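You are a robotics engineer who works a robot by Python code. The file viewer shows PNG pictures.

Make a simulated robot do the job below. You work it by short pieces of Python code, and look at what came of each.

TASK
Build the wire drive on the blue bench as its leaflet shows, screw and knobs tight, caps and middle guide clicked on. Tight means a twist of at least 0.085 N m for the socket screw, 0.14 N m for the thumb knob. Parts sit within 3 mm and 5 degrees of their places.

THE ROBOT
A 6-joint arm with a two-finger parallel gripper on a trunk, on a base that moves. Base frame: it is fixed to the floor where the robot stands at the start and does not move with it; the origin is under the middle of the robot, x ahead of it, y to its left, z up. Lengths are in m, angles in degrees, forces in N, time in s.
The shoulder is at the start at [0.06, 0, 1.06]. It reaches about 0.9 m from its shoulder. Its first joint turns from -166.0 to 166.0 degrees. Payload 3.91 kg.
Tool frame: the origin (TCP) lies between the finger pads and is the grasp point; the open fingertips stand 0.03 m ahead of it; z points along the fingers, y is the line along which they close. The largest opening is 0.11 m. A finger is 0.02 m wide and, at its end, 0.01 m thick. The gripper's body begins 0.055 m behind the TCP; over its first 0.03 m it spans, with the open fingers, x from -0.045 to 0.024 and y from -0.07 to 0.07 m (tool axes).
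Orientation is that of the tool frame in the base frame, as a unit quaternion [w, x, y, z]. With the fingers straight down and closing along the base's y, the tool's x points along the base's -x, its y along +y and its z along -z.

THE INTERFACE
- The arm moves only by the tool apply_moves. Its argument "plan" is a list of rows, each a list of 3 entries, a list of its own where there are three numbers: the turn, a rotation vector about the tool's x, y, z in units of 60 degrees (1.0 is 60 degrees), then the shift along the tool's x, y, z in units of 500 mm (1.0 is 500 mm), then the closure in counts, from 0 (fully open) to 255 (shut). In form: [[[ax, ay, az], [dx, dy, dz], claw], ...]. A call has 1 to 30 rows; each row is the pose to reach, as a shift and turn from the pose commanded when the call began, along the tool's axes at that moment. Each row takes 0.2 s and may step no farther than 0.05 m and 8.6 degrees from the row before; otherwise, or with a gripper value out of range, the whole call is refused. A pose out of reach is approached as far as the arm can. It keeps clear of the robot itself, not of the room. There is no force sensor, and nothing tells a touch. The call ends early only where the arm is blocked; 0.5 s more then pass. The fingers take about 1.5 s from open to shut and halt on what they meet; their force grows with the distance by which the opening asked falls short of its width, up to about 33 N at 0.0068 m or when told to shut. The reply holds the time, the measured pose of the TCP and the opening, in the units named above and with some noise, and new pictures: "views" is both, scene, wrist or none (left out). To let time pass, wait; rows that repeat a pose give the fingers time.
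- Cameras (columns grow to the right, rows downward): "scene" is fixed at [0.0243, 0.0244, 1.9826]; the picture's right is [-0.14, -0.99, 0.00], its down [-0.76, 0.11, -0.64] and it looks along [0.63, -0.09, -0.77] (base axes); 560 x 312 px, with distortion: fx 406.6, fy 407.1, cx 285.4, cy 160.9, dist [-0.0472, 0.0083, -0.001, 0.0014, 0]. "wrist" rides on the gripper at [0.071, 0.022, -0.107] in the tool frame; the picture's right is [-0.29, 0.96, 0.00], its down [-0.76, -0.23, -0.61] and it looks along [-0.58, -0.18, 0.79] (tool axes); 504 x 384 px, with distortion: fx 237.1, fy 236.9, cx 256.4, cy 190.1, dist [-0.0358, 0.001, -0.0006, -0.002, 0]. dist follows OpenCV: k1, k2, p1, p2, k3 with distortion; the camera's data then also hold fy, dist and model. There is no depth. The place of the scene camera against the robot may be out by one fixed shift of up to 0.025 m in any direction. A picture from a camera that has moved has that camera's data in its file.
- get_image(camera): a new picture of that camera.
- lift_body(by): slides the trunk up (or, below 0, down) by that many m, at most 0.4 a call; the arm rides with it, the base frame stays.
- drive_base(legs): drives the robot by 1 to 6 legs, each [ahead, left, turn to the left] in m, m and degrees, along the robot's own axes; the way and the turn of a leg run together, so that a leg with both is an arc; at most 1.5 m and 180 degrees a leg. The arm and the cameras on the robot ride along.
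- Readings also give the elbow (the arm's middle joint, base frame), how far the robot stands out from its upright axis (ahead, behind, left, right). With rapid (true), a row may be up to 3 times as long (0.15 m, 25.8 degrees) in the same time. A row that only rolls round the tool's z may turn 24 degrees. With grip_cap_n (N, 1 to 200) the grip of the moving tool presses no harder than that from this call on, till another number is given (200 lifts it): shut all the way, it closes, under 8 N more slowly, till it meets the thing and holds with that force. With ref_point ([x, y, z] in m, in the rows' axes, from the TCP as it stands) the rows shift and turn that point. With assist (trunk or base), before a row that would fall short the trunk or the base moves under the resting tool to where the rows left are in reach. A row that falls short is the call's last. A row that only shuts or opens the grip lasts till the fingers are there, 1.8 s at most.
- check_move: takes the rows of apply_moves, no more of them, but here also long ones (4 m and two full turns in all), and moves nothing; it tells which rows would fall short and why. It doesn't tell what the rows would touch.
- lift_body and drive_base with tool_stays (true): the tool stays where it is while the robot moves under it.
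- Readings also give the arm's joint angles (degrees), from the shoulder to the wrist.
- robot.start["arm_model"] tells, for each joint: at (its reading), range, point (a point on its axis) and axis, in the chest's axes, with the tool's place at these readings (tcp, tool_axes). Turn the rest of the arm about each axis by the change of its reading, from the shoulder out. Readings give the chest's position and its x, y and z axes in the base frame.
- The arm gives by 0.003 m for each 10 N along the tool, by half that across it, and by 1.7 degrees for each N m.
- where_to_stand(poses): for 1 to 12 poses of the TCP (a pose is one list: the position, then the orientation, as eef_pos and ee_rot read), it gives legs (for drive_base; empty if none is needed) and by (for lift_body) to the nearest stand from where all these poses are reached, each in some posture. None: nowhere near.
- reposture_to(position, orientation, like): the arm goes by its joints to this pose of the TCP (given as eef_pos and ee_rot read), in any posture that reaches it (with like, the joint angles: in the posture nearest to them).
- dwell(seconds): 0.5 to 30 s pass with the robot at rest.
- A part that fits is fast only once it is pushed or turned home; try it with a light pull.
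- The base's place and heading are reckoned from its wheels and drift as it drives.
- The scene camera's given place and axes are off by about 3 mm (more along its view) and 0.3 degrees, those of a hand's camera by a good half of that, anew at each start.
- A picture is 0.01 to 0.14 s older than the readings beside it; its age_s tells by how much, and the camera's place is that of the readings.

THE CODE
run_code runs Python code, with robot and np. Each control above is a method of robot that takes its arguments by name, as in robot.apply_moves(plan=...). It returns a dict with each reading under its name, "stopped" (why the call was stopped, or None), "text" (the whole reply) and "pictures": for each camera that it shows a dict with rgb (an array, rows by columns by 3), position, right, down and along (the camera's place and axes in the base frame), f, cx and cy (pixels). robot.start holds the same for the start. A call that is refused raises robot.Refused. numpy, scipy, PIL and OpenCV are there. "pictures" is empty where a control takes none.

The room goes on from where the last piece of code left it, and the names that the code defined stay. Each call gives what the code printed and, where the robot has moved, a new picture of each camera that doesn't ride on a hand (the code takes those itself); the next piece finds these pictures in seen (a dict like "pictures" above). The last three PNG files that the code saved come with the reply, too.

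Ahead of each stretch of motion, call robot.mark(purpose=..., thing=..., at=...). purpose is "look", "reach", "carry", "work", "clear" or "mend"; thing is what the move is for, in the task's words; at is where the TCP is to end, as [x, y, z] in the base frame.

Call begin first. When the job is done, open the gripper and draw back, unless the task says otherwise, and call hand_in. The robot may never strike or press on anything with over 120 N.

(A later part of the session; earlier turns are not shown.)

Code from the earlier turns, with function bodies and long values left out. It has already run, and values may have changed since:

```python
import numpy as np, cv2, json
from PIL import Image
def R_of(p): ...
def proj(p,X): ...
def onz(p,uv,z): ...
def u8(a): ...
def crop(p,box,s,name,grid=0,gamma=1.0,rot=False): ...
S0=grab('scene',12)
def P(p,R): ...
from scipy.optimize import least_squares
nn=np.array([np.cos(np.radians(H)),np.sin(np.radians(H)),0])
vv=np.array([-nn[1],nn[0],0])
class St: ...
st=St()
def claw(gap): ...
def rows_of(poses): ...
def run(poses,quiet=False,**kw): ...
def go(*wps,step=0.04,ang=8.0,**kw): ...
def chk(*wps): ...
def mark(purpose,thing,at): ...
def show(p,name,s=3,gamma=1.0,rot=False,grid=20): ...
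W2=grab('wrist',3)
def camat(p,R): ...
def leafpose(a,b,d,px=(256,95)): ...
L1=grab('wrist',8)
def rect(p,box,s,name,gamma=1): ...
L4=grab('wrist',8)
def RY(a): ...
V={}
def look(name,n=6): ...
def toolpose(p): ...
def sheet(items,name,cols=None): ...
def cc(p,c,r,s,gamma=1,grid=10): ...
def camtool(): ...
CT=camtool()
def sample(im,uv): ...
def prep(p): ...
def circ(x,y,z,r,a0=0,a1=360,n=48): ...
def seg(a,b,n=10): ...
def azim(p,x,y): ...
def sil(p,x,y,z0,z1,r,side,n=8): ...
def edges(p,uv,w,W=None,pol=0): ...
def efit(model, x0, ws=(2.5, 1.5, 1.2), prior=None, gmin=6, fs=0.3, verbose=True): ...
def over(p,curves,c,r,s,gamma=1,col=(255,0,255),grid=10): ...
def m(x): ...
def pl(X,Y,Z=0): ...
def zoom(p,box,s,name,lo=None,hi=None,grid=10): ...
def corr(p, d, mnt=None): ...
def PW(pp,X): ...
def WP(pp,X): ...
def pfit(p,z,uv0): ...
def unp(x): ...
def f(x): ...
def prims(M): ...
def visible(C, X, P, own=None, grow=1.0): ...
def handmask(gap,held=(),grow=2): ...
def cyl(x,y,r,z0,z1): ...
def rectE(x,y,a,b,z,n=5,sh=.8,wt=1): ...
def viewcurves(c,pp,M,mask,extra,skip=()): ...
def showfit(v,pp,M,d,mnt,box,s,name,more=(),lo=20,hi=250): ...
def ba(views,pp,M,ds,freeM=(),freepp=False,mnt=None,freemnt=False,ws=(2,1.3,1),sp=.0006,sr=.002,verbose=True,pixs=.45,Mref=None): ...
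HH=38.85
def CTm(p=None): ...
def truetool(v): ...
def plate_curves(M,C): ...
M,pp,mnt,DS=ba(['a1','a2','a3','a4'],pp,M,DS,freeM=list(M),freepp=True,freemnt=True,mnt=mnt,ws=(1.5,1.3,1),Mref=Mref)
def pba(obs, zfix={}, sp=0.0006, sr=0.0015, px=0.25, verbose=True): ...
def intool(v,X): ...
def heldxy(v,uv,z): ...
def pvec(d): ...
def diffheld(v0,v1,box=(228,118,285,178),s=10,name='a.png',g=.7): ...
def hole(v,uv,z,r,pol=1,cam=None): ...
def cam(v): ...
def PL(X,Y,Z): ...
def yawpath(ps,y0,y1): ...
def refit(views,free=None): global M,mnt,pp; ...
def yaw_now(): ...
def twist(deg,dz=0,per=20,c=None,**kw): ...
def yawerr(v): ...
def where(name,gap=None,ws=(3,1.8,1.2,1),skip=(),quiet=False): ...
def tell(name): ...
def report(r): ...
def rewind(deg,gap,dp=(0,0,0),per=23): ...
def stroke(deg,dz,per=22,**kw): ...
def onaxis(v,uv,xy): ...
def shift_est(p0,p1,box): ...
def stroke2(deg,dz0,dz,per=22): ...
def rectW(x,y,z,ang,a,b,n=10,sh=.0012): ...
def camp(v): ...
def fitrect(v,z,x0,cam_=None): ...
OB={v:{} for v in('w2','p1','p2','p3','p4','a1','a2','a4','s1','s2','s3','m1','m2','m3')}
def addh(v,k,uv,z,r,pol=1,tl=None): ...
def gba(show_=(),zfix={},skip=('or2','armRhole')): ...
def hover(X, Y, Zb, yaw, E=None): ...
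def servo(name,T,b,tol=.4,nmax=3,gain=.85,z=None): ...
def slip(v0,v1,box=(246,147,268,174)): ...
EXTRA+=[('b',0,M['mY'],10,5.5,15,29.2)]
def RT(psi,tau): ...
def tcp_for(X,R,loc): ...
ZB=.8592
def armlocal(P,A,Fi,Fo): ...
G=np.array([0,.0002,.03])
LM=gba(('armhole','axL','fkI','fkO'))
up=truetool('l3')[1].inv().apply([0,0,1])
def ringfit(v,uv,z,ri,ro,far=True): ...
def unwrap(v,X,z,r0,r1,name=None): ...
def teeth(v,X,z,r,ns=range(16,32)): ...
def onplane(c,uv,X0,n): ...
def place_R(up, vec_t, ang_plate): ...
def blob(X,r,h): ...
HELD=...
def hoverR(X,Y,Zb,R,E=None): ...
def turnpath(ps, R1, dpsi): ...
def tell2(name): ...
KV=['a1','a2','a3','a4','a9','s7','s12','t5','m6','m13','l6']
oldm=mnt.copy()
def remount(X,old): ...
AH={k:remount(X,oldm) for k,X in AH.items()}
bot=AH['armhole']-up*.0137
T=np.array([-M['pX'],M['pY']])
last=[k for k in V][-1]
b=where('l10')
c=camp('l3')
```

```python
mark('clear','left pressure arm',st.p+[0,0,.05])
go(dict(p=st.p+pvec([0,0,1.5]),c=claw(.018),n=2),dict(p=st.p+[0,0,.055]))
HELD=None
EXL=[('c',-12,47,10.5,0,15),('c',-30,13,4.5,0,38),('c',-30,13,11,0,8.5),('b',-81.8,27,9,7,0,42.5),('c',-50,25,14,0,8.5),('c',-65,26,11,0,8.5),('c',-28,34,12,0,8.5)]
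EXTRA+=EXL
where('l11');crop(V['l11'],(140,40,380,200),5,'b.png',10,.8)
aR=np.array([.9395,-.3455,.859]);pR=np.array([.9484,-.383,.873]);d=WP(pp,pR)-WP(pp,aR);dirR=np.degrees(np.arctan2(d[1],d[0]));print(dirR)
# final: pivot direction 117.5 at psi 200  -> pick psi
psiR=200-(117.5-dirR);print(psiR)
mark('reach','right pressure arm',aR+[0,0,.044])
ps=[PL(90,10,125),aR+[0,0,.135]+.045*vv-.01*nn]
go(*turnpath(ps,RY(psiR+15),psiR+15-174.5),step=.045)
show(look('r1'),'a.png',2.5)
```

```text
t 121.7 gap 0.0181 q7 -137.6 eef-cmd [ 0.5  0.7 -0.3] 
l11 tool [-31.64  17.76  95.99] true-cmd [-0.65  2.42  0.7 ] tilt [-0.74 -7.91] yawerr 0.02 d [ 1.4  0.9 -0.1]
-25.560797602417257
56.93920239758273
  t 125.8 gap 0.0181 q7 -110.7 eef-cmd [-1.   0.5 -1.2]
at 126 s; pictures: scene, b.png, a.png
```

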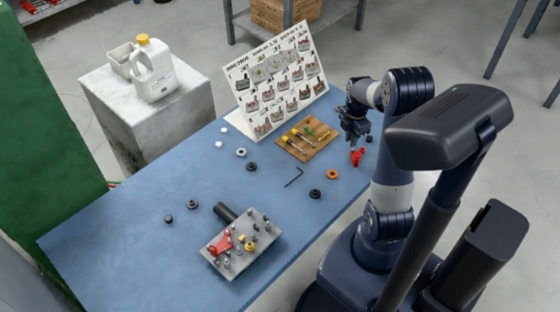

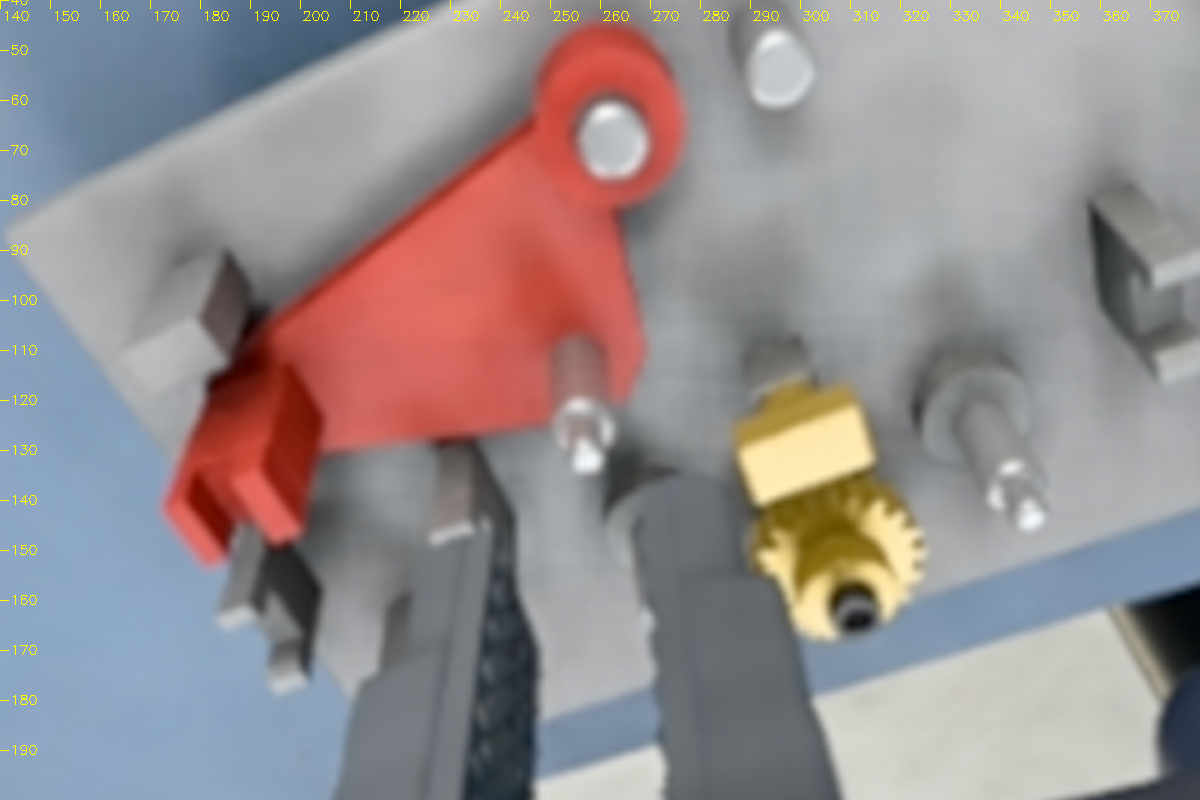

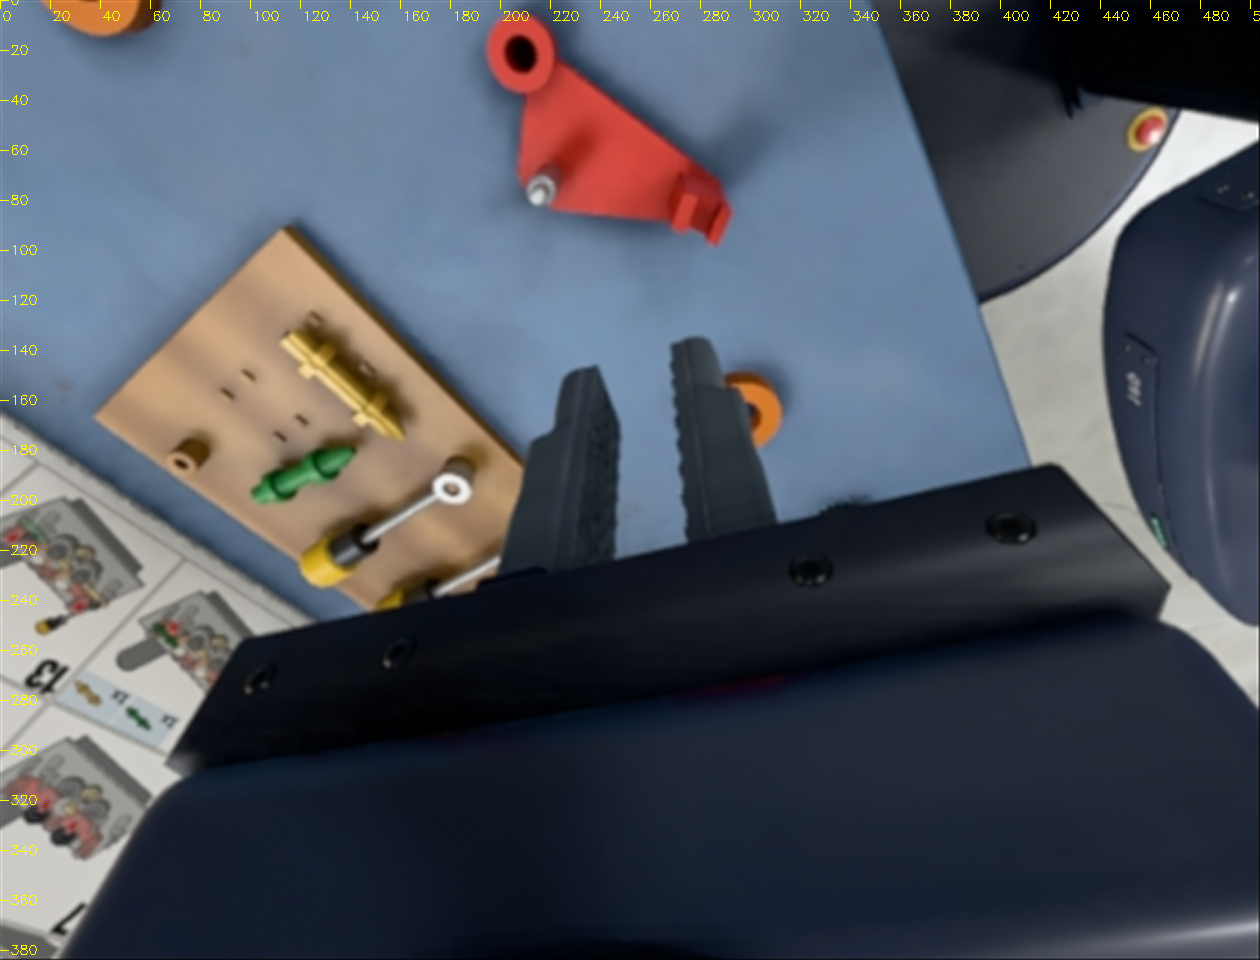

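```python
addh('r1','armRhole',(208.3,21.5),.8725,.005)
OB['r1'].update(axR=(215.2,78),fkRI=(273.5,85.5),fkRO=(288,90.3),tBR=(37.5,166.5));OB['m3']['axR']=(497,219)
LM=gba(('armRhole','axR'))
d=WP(pp,LM['armRhole'])-WP(pp,LM['axR']);dirR=np.degrees(np.arctan2(d[1],d[0]));print(d,np.hypot(*d[:2]),dirR)
psiR=198-(117.5-dirR);print(psiR)
go(dict(p=np.r_[LM['axR'][:2],ZB+.048+.03],R=RY(psiR),c=claw(.022)))
p=look('r2');crop(p,(200,20,400,200),6,'a.png',10,.8);
```

```text
armRhole [ 0.9483 -0.3831  0.8734] sd [0.4  0.44 0.8 ]
axR [ 0.9408 -0.3458  0.8963] sd [0.4  0.51 0.79]
[ 33.7435 -17.5893 -22.9542] 38.05266638869169 -27.531515822086646
52.96848417791335
  t 126.9 gap 0.0216 q7 -96.3 eef-cmd [ 2.5 -0.3 -0.2]
at 127 s; pictures: scene, a.png
```

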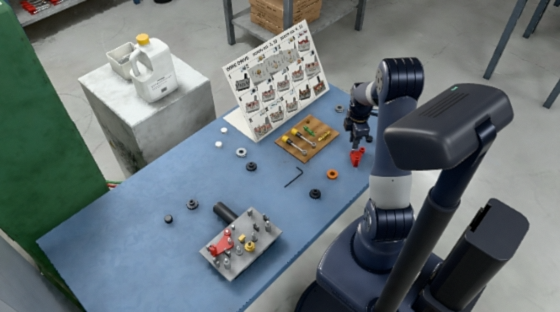

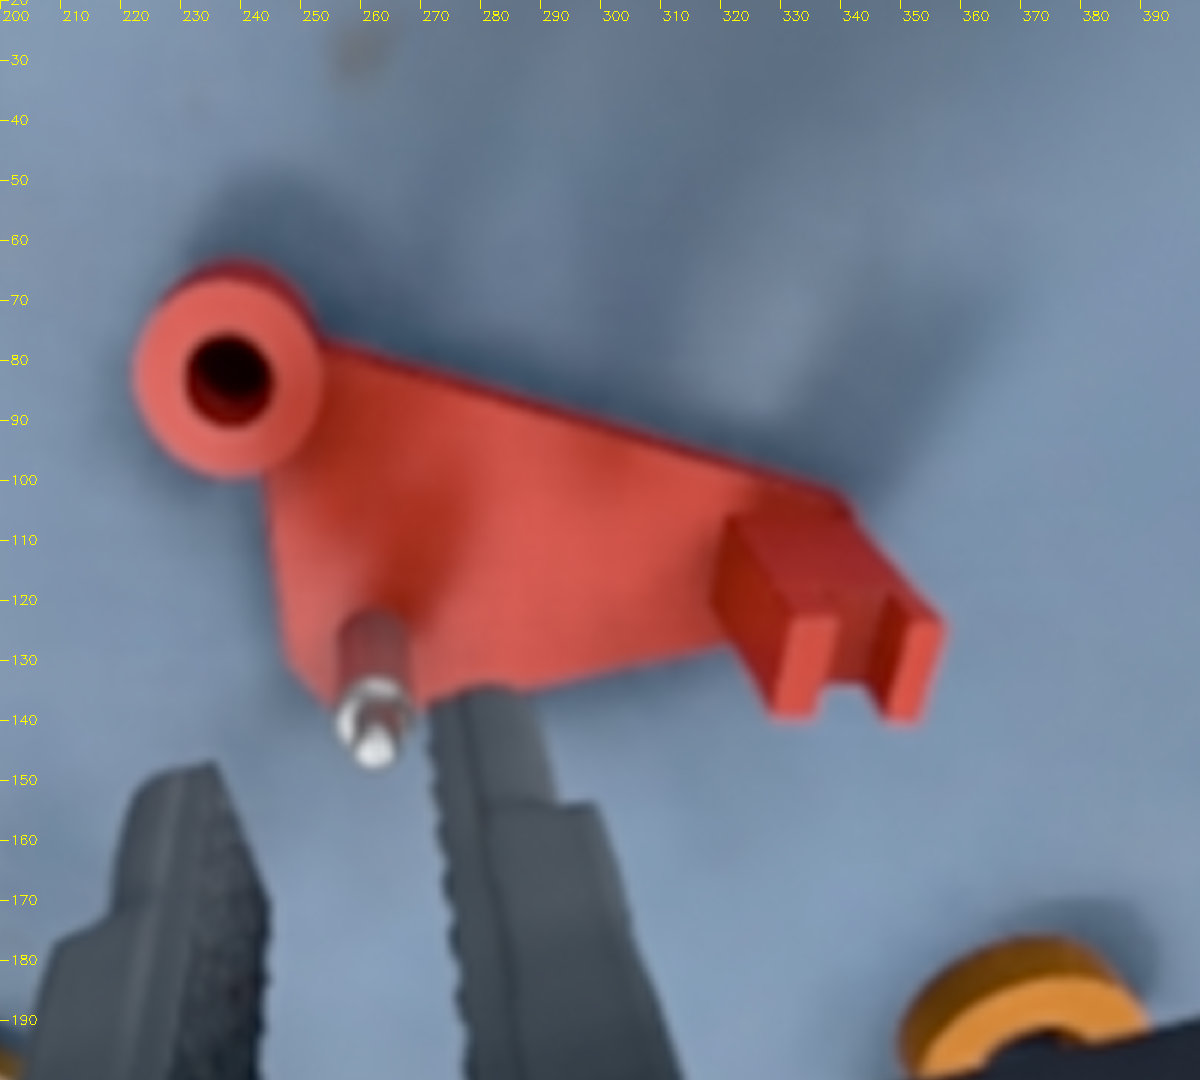

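```python
addh('r2','armRhole',(238.3,83.3),.873,.005);OB['r2'].update(axR=(262.3,145),fkRI=(333.6,131.2),fkRO=(352.2,132))
LM=gba(('armRhole','axR','fkRI','fkRO'))
def armlocalR(P,A,Fi,Fo):
    m=np.array([1,-1,1]);armlocal(P*m,A*m,Fi*m,Fo*m)
armlocalR(LM['armRhole'],LM['axR'],LM['fkRI'],LM['fkRO'])
t,Rt=truetool('r2');err=t-st.p;print('err',err*1e3)
tg=tcp_for(np.r_[LM['axR'][:2],ZB+.0135],st.R,G)-err;print((tg-st.p)*1e3)
go(dict(p=tg+[0,0,.025],c=claw(.02)),dict(p=tg))
p=look('r3');crop(p,(200,40,400,200),6,'a.png',10,.8);
```

```text
armRhole [ 0.9482 -0.3836  0.8734] sd [0.34 0.38 0.77]
axR [ 0.9408 -0.3461  0.8965] sd [0.34 0.47 0.76]
fkRI [ 0.8925 -0.3439  0.8966] sd [0.47 0.68 1.54]
fkRO [ 0.8806 -0.3413  0.8983] sd [0.54 0.71 1.53]
axle [-15.3808 -34.9539  37.2758] 0.038188292992633155
fork [-69.0635 -26.5812  38.2384] 0.07400217463457338
prongs 0.012273019335088382 boss 0.01422698923058574
err [ 4.0117 -0.0554  0.6312]
[ -3.8617  -0.2027 -35.1312]
  t 127.9 gap 0.0195 q7 -96.4 eef-cmd [-0.1  0.3  0. ]
at 128 s; pictures: scene, a.png
```

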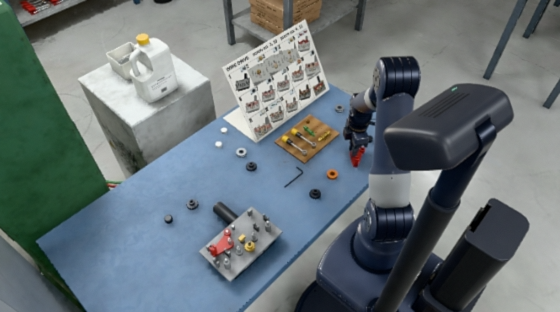

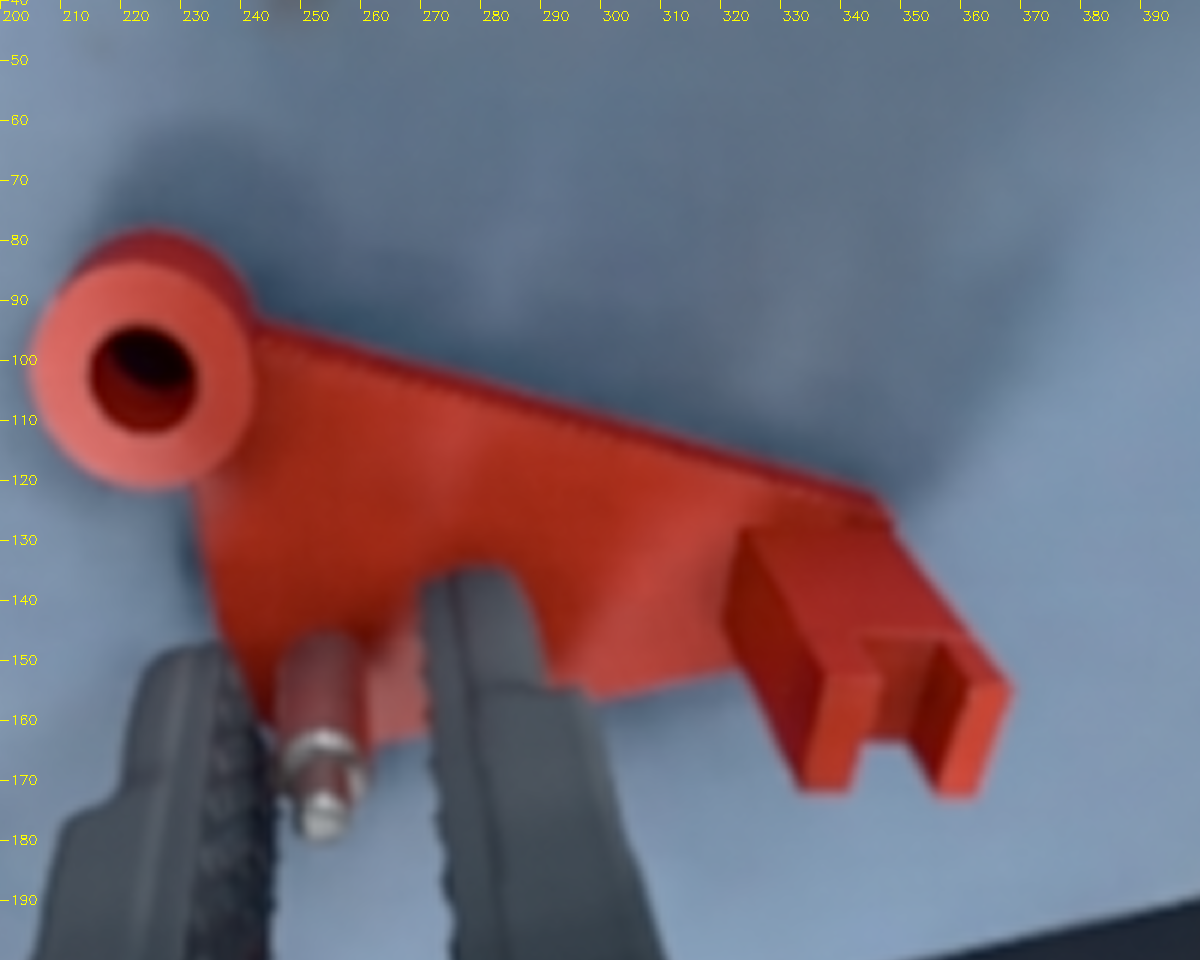

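```python
addh('r3','armRhole',(224,103.2),.873,.005);OB['r3'].update(axR=(254,176.3),fkRI=(339.6,162.2),fkRO=(362,163.3))
LM=gba(('armRhole','axR','fkRI','fkRO'));armlocalR(LM['armRhole'],LM['axR'],LM['fkRI'],LM['fkRO'])
KR=('armRhole','axR','fkRI','fkRO')
AT={k:intool('r3',LM[k]) for k in KR};up=truetool('r3')[1].inv().apply([0,0,1]);print(AT,up)
go(dict(p=st.p+st.R.apply([0,AT['axR'][1]-.0002,0])),dict(c=255));look('r4')
mark('carry','right pressure arm',PL(29.9,13.2,44))
go(dict(p=st.p+[0,0,.035]));p=look('r5');crop(p,(200,40,400,200),6,'a.png',10,.8);
```

```text
armRhole [ 0.9482 -0.3837  0.8734] sd [0.3  0.34 0.72]
axR [ 0.9407 -0.3461  0.8962] sd [0.3  0.44 0.7 ]
fkRI [ 0.8925 -0.3444  0.8978] sd [0.39 0.57 1.02]
fkRO [ 0.8808 -0.3417  0.8993] sd [0.45 0.59 1.01]
axle [-15.8369 -34.9161  37.0442] 0.03833977469550698
fork [-69.136  -25.7411  39.3361] 0.07377256118791094
prongs 0.012090337348368422 boss 0.014165771808371641
{'armRhole': array([ 0.0375, -0.0081,  0.0286]), 'axR': array([-0.0004, -0.0019,  0.0058]), 'fkRI': array([-0.0039,  0.0461,  0.0043]), 'fkRO': array([-0.007 ,  0.0577,  0.0027])} [-0.0033 -0.001  -1.    ]
  t 128.6 gap 0.0088 q7 -96.4 eef-cmd [ 1.2 -0.1  0.3] 
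  t 129.3 gap 0.0088 q7 -96.2 eef-cmd [ 0.7  1.  -0.7]
at 129 s; pictures: scene, a.png
```

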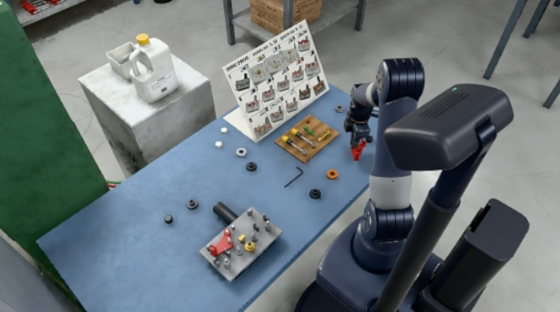

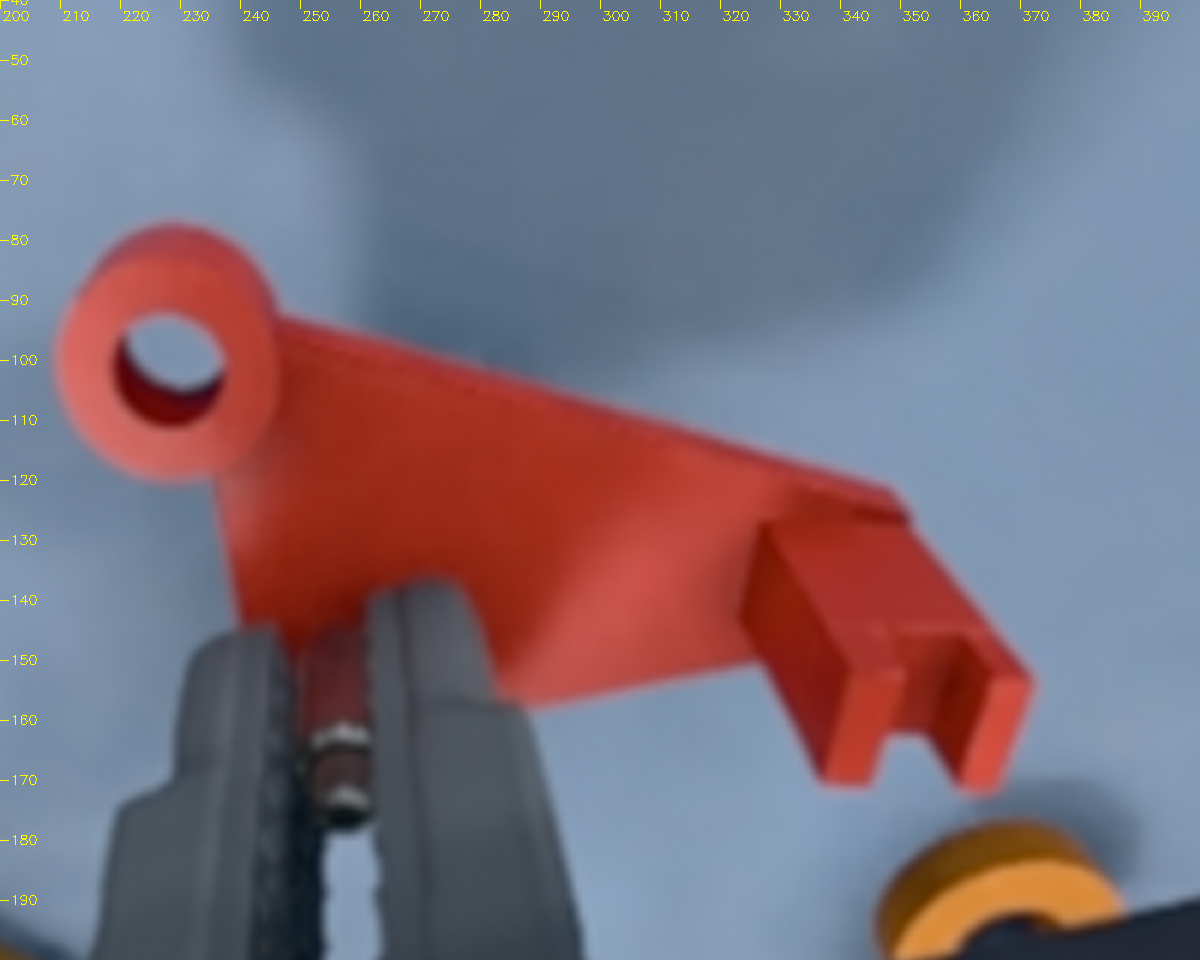

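```python
uh,_=hole('r5',(228.3,101.5),AT['armRhole'][2],.005,cam=CTm(V['r5']));s,cst=shift_est(V['r3'],V['r5'],(330,148,372,176)) 
def shift_near(p0,p1,box,s0):
    x0,y0,x1,y1=box;a=p0['rgb'][y0:y1,x0:x1];yy,xx=np.mgrid[y0:y1,x0:x1].astype(float);aa=(a-a.mean((0,1))).ravel();aa/=np.linalg.norm(aa)
    def f(s):
        b=sample(prep(p1),np.stack([xx+s[0],yy+s[1]],-1));b=(b-b.mean((0,1))).ravel();return b/np.linalg.norm(b)-aa
    r=least_squares(f,s0);return r.x,r.cost
s,cst=shift_near(V['r3'],V['r5'],(330,148,372,175),[3.5,-1]);print(uh,s,cst)
q=CTm();new={'armRhole':uh,'axR':(257.6,175.2),'fkRI':np.array((339.6,162.2))+s,'fkRO':np.array((362,163.3))+s}
AT['fkRI']=onplane(q,(339.6,162.2),AT['armRhole']+up*.0265,up);AT['fkRO']=onplane(q,(362,163.3),AT['armRhole']+up*.0265,up)
AH={k:onplane(q,new[k],AT[k],up) for k in AT};print({k:np.round((AH[k]-AT[k])*1e3,2) for k in AT})
fk_=(AH['fkRI']+AH['fkRO'])/2
Rp=place_R(up,fk_-AH['armRhole'],-16.1)
x_=Rp.apply([-1,0,0]);psi=(np.degrees(np.arctan2(x_[1],x_[0]))-HH)%360;print('psi',psi)
plateT=np.r_[blob(AH['armRhole'],.0105,.0145),blob(AH['axR']-up*.029,.012,.008),blob(fk_-up*.033,.012,.008)]
HELD=dict(top=AH['armRhole']-up*.0145,h=0,mask=[plateT,blob(fk_,.0115,.04)],pts=dict(axle=AH['axR'],fork=fk_))
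E0=np.array([1.,.8,1.2])
tg=hoverR(M['pX'],M['pY'],52,Rp)
ps=[st.p+[0,0,.05]+.04*vv,PL(130,25,118),PL(60,15,110),tg]
w=turnpath(ps,Rp,psi-psiR);print(chk(*w))
go(*w,step=.045)
b=where('r6');tell2('r6');showfit('r6',pp,M,DS['r6'],mnt,(20,0,420,240),4,'a.png');
```

```text
[227.9029 102.0505] [ 3.6172 -1.3693] 0.018329174120563438
{'armRhole': array([ 0.14,  2.41, -0.  ]), 'axR': array([ 0.21,  2.33, -0.  ]), 'fkRI': array([ 0.31,  1.95, -0.  ]), 'fkRO': array([ 0.33,  1.93, -0.  ])}
psi 199.12114858284718
every row is in reach
  t 134.6 gap 0.0088 q7 -163.0 eef-cmd [-0.5 -0.4 -0.2] 
r6 tool [28.34 13.46 94.57] true-cmd [-0.34  0.82  0.58] tilt [ 0.19 -0.15] yawerr -0.22 d [ 0.3 -0.3 -0.7] HELD [10.91 47.15 51.35]
    axle [28.81 13.37 88.76]    fork [80.39 26.74 92.56]  level [-0.18 -0.05]
at 135 s; pictures: scene, a.png
```

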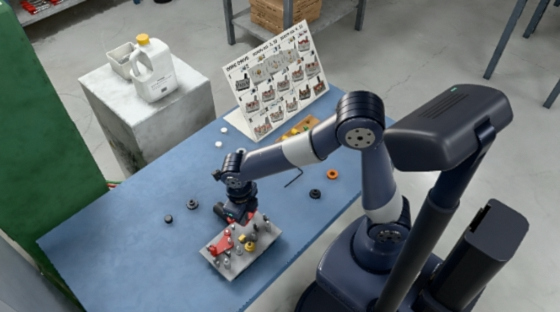

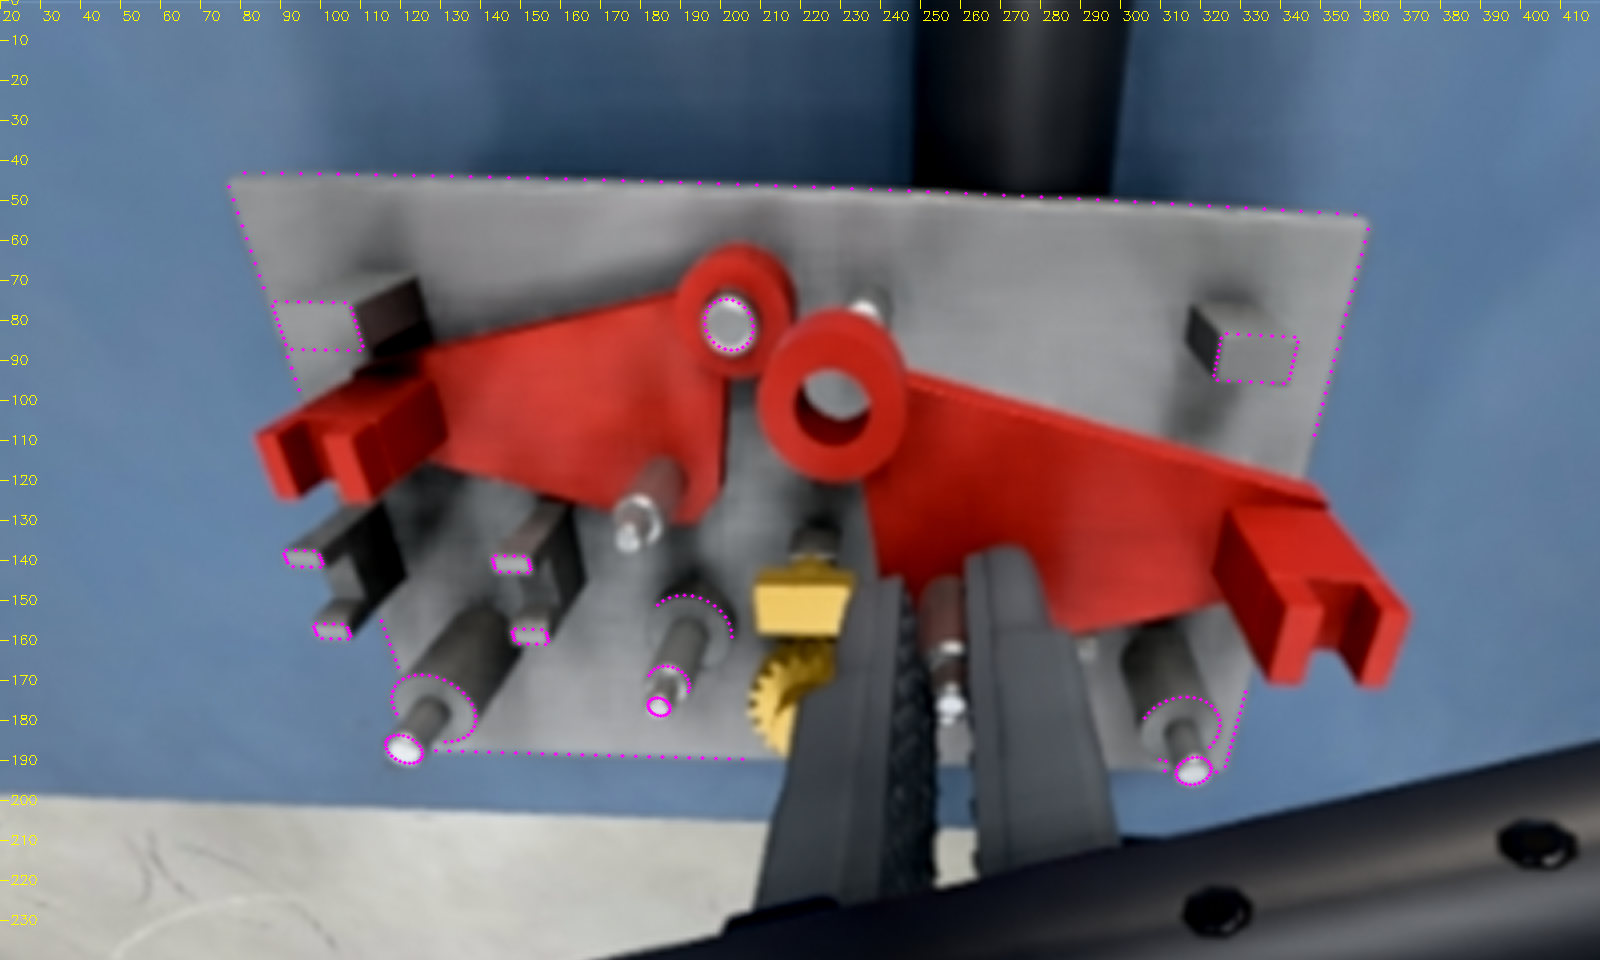

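```python
def lastv(): return list(V)[-1]
def tmc(v=None):
    v=v or lastv();return WP(pp,truetool(v)[0])-WP(pp,V[v]['cmd'][0])
def approach(name,T,ztop,b,tol=.4,clear=2.5):
    T=np.array(T,float);e=tmc();Ebar=.6*e+.4*E0
    go(dict(p=st.p+pvec(np.r_[T,ztop+clear]-b+(e-Ebar)),n=2),quiet=True);b=where(name)
    return servo(name,T,b,tol=tol,z=ztop+clear-.7,gain=.75)
def enter(name,T,z,b,n=2):
    e0=tmc();go(dict(p=st.p+pvec(np.r_[(np.array(T)-b[:2])*.6,z-b[2]]),n=n),quiet=True);b=where(name);print('   z lag',round(tmc()[2]-e0[2],2));return b
T=np.array([M['pX'],M['pY']])
b=approach('r7',T,M['pZ'],b)
if np.linalg.norm(b[:2]-T)<.55:
    b=enter('r8',T,15,b);print(hole('r8',uh,AH['armRhole'][2],.005,cam=CTm(V['r8'])),uh)
    Image.fromarray(cc(V['r8'],(228,98),35,10,.8)).save('b.png')
```

```text
r7 tool [27.72 12.97 65.51] true-cmd [-1.5   0.44  1.22] tilt [ 0.19 -0.11] yawerr -0.23 d [ 0.4 -0.4 -0.3] HELD [10.31 46.7  22.31]
r7_0 tool [29.74 13.16 65.04] true-cmd [-0.74  0.37  1.53] tilt [ 0.11 -0.09] yawerr -0.26 d [-0.9 -0.5 -0.8] HELD [12.28 46.91 21.88]
r8 tool [29.87 13.28 58.58] true-cmd [-0.44  0.42  1.95] tilt [ 0.18 -0.19] yawerr -0.23 d [-0.1 -0.6 -0.4] HELD [12.44 46.95 15.35]
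   z lag 0.42
(array([227.7394, 102.4549]), np.float64(0.005133179390701161)) [227.9029 102.0505]
at 137 s; pictures: scene, b.png
```

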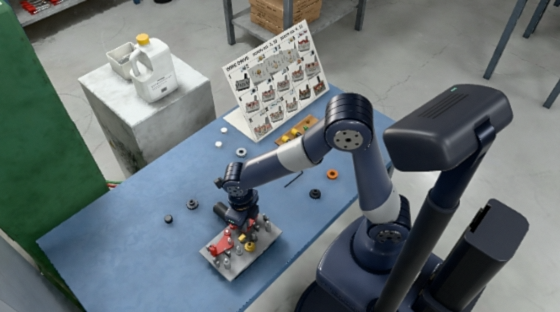

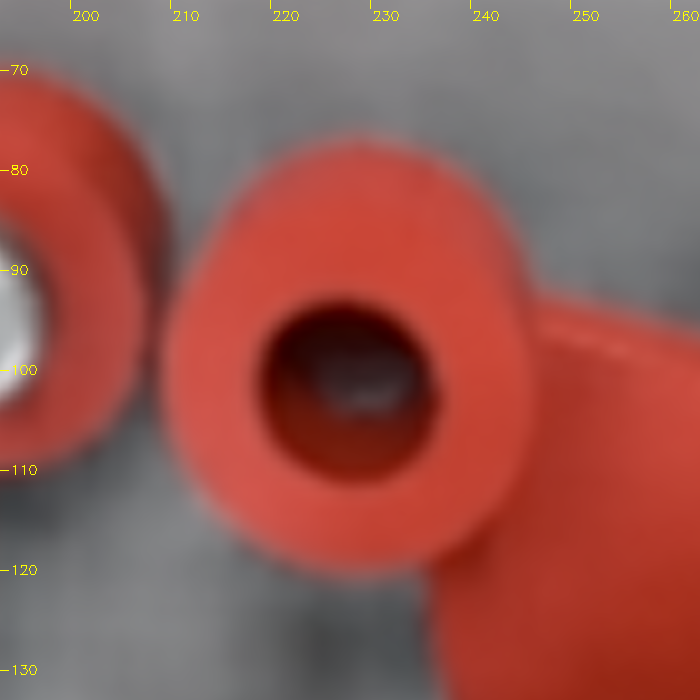

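```python
b=enter('r9',T,-.8,b,n=3);tell2('r9')
assert b[2]<2.5
mark('clear','right pressure arm',st.p+[0,0,.05])
go(dict(p=st.p+pvec([0,0,1.2]),c=claw(.018),n=2),dict(p=st.p+[0,0,.055]))
HELD=None
EXTRA+=[(q[0],-q[1])+q[2:] for q in EXL]
where('r10');crop(V['r10'],(60,40,380,210),5,'a.png',10,.8);
```

```text
r9 tool [30.02 13.36 44.51] true-cmd [-0.01  0.45  4.03] tilt [ 0.12 -0.18] yawerr -0.15 d [-1.2  0.2  0.4] HELD [12.51 47.01  1.29]
   z lag 2.07
    axle [30.49 13.27 38.69]    fork [82.06 26.7  42.42]  level [-0.11 -0.02]
  t 139.1 gap 0.0179 q7 -163.3 eef-cmd [ 0.1 -1.  -1.1] 
r10 tool [30.5  13.85 96.53] true-cmd [0.46 0.95 1.05] tilt [ 0.11 -0.2 ] yawerr -0.15 d [-0.1 -0.  -0.1]
at 139 s; pictures: scene, a.png
```

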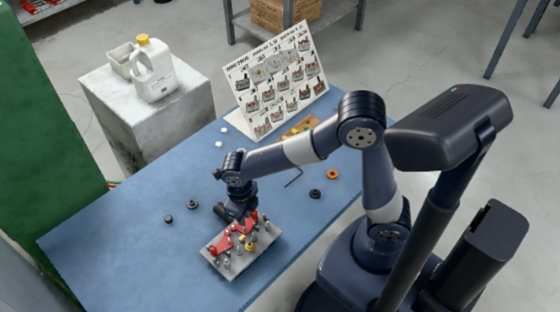

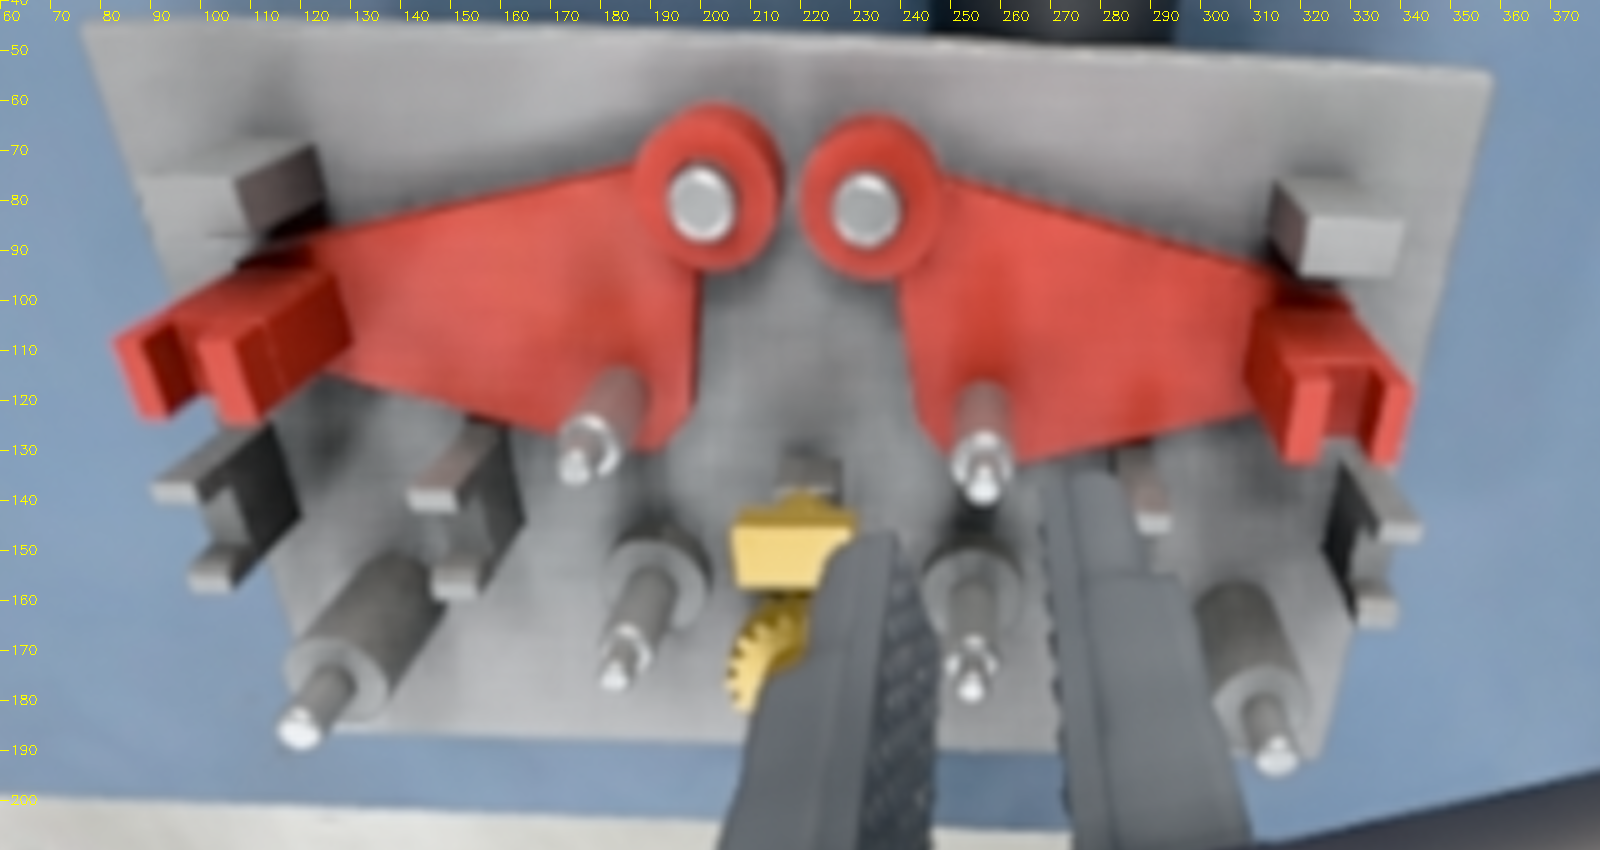

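```python
tl=[rect(L1,(.058,.16,.092,.186),11,None,.55),rect(L1,(.141,.16,.175,.186),11,None,.55),rect(W2,(.058,.158,.092,.184),11,None,.55),rect(L4,(.141,.16,.175,.186),11,None,.55)]
for v,k in(('p2','gear1'),('a2','gear2'),('w2','gear3'),('m1','gear4'),('w2','gear1'),('a1','gear2'),('a4','gear3'),('m3','gear4')):
    c=camp(v);u=proj(c,LM[k]-[0,0,.012]);R_=int(np.abs(proj(c,circ(*LM[k][:2],.868,.02))-u).max()+4);tl.append(cv2.resize(cc(V[v],u,R_,6,.6,0),(300,300)))
sheet(tl,'a.png',4)
o=[rect(L4,(.015,.105,.088,.165),11,None,.7),rect(L4,(.095,.105,.168,.165),11,None,.7)];sheet(o,'b.png')
for nm,u in(('gear1',(251,166)),('gear2',(192,204)),('gear3',(315,193.5)),('gear4',(389,134))): print(nm,S0['rgb'][int(u[1])+1:int(u[1])+3,int(u[0])-3:int(u[0])+4].mean((0,1)))
```

```text
gear1 [52.3393 58.3512 66.4643]
gear2 [82.7381 88.4821 97.0833]
gear3 [31.5714 37.8631 45.6012]
gear4 [25.6429 31.9881 39.625 ]
at 139 s; pictures: a.png, b.png
```

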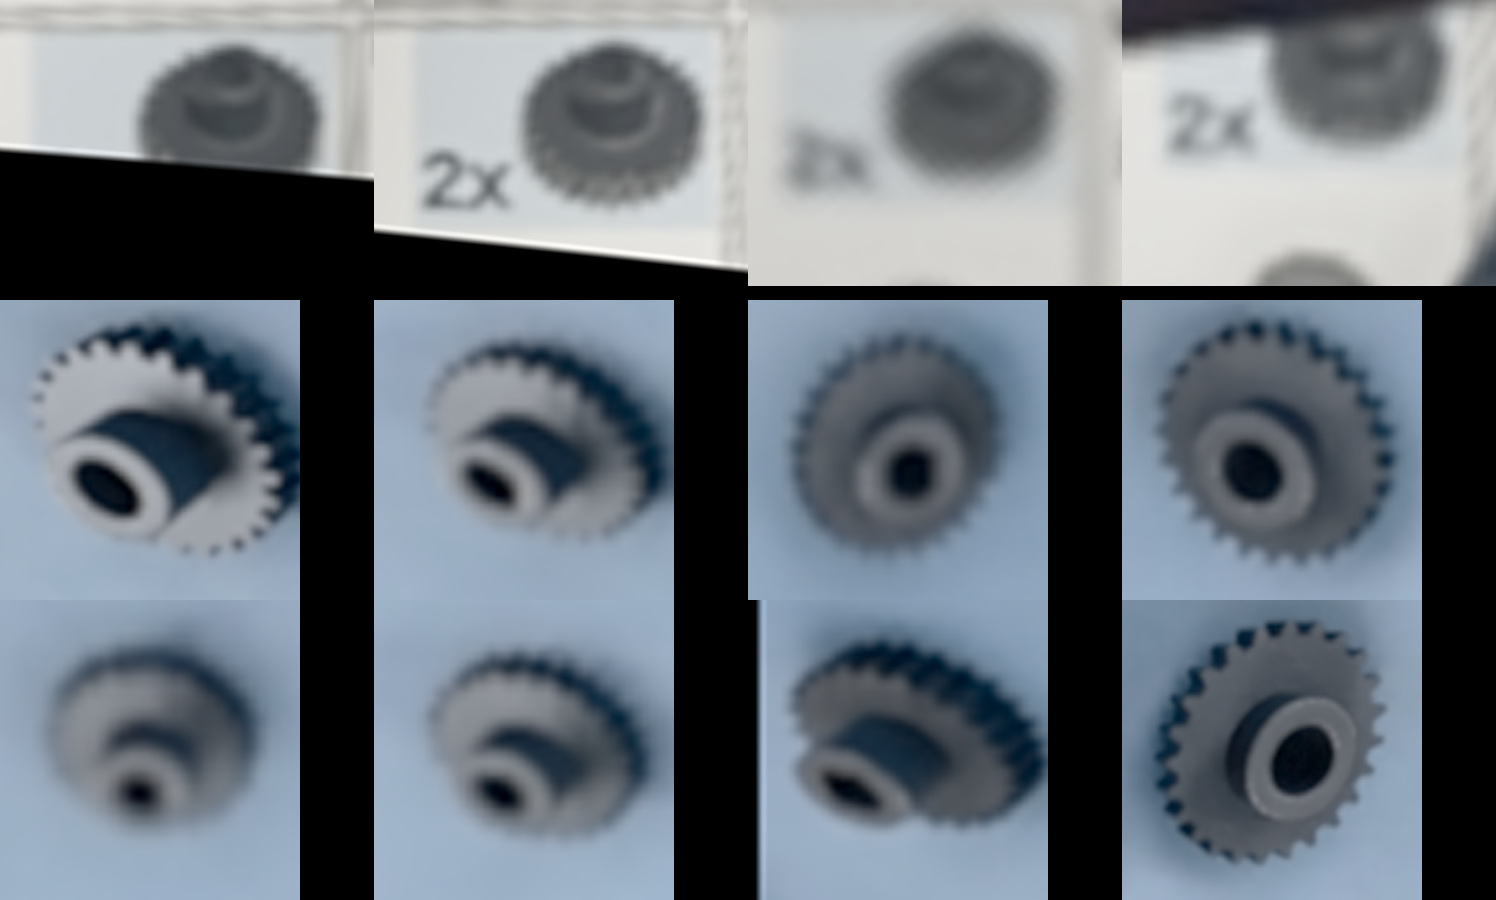

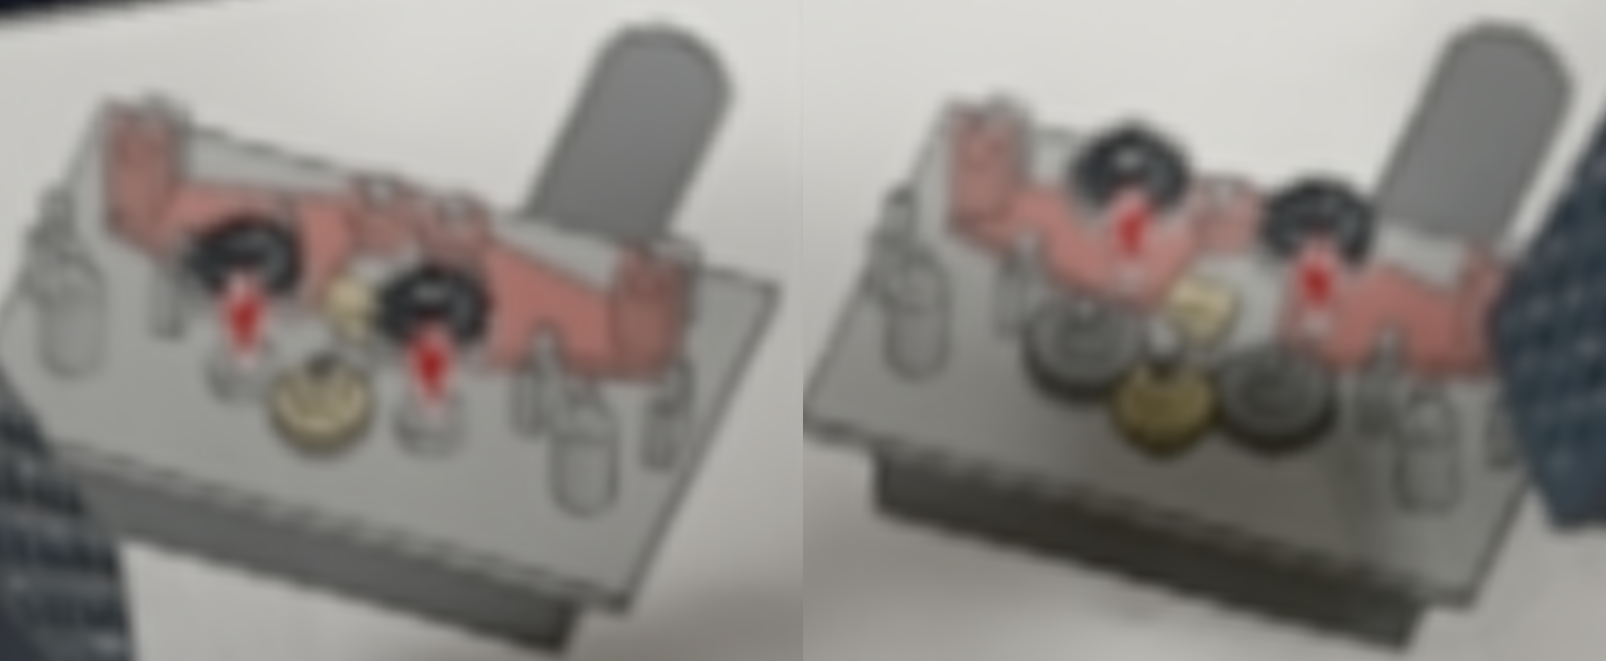

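```python
pv=[v for v in V if 'mask' in V[v] and 'read' in V[v]]
for v in pv:
    if v not in KV: DS.update(ba([v],pp,M,DS,mnt=mnt,ws=(1.5,1),sp=.001,verbose=False)[3])
free=[v for v in pv if v[0] not in 't' and v not in('a8','s10','s11','s12','s13','m10','m11','m12','l10','r9')]
A=np.array([np.r_[truetool(v)[0]-toolpose(V[v])[0],truetool(v)[0]-V[v]['read']['eef_pos'],truetool(v)[0]-V[v]['cmd'][0]] for v in free])*1e3
print(len(free),A.mean(0),A.std(0));print(np.corrcoef(A[:,[2,5,8]].T))
def phase(c,X,z,r,n,a0=0,a1=360,W=(.4,.4,.2)):
    a=np.arange(a0,a1,.5);ar=np.radians(a);out=0
    for rr in np.atleast_1d(r):
        I=sample(c['pre'],proj(c,np.c_[X[0]+rr*np.cos(ar),X[1]+rr*np.sin(ar),np.full(len(a),z)]))@np.array(W)
        from scipy.ndimage import uniform_filter1d
        I=I-uniform_filter1d(I,int(720/n),mode='nearest');out=out+(I*np.exp(1j*n*ar)).mean()*2
    return np.degrees(np.angle(out))/n,abs(out)/len(np.atleast_1d(r))
for v in('m6','m13','l6','l11'):
    c=camp(v);print(v,[(n,np.round(phase(c,PL(0,M['sY'],0),pp[2]+.0185,[.014,.0148],n,W=(.5,.5,-1)),1).tolist()) for n in(18,19,20)])
c=camp('m3');print([(n,np.round(phase(c,LM['gear4'],.8695,[.018,.0187],n),1).tolist()) for n in(22,23,24,25)])
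c=camp('p1');print([(n,np.round(phase(c,LM['gear1'],.8695,[.018,.0187],n),1).tolist()) for n in(22,23,24,25)])
ims=[]
for v,X,z,r0,r1 in(('m13',PL(0,M['sY'],0),pp[2]+.0185,.011,.018),('m6',PL(0,M['sY'],0),pp[2]+.0185,.011,.018),('m3',LM['gear4'],.8695,.015,.022),('p1',LM['gear1'],.8695,.015,.022)):
    ims.append(cv2.resize(u8(255*(np.clip(unwrap(v,X,z,r0,r1),0,255)/255)**.7),(1440,120)))
sheet(ims,'a.png',1)
```

```text
28 [-0.1051 -0.1324 -0.1345  0.748   0.2815  1.1764  0.8686 -0.2567  1.0844] [0.5585 0.5666 0.401  0.5735 0.8327 0.6358 0.6292 0.9454 0.6114]
[[ 1.      0.1458 -0.2735]
 [ 0.1458  1.      0.0795]
 [-0.2735  0.0795  1.    ]]
m6 [(18, [-2.4, 3.4]), (19, [-2.8, 9.4]), (20, [4.0, 2.7])]
m13 [(18, [-3.2, 3.9]), (19, [-2.8, 11.8]), (20, [3.2, 2.5])]
l6 [(18, [-2.6, 0.7]), (19, [-3.6, 1.2]), (20, [7.4, 0.8])]
l11 [(18, [-0.4, 1.1]), (19, [-4.6, 1.0]), (20, [8.4, 0.6])]
[(22, [7.5, 2.9]), (23, [-2.0, 18.5]), (24, [6.7, 0.4]), (25, [-5.8, 9.2])]
[(22, [-3.6, 5.3]), (23, [-2.7, 8.7]), (24, [-6.7, 18.4]), (25, [4.0, 6.6])]
at 139 s; pictures: a.png
```

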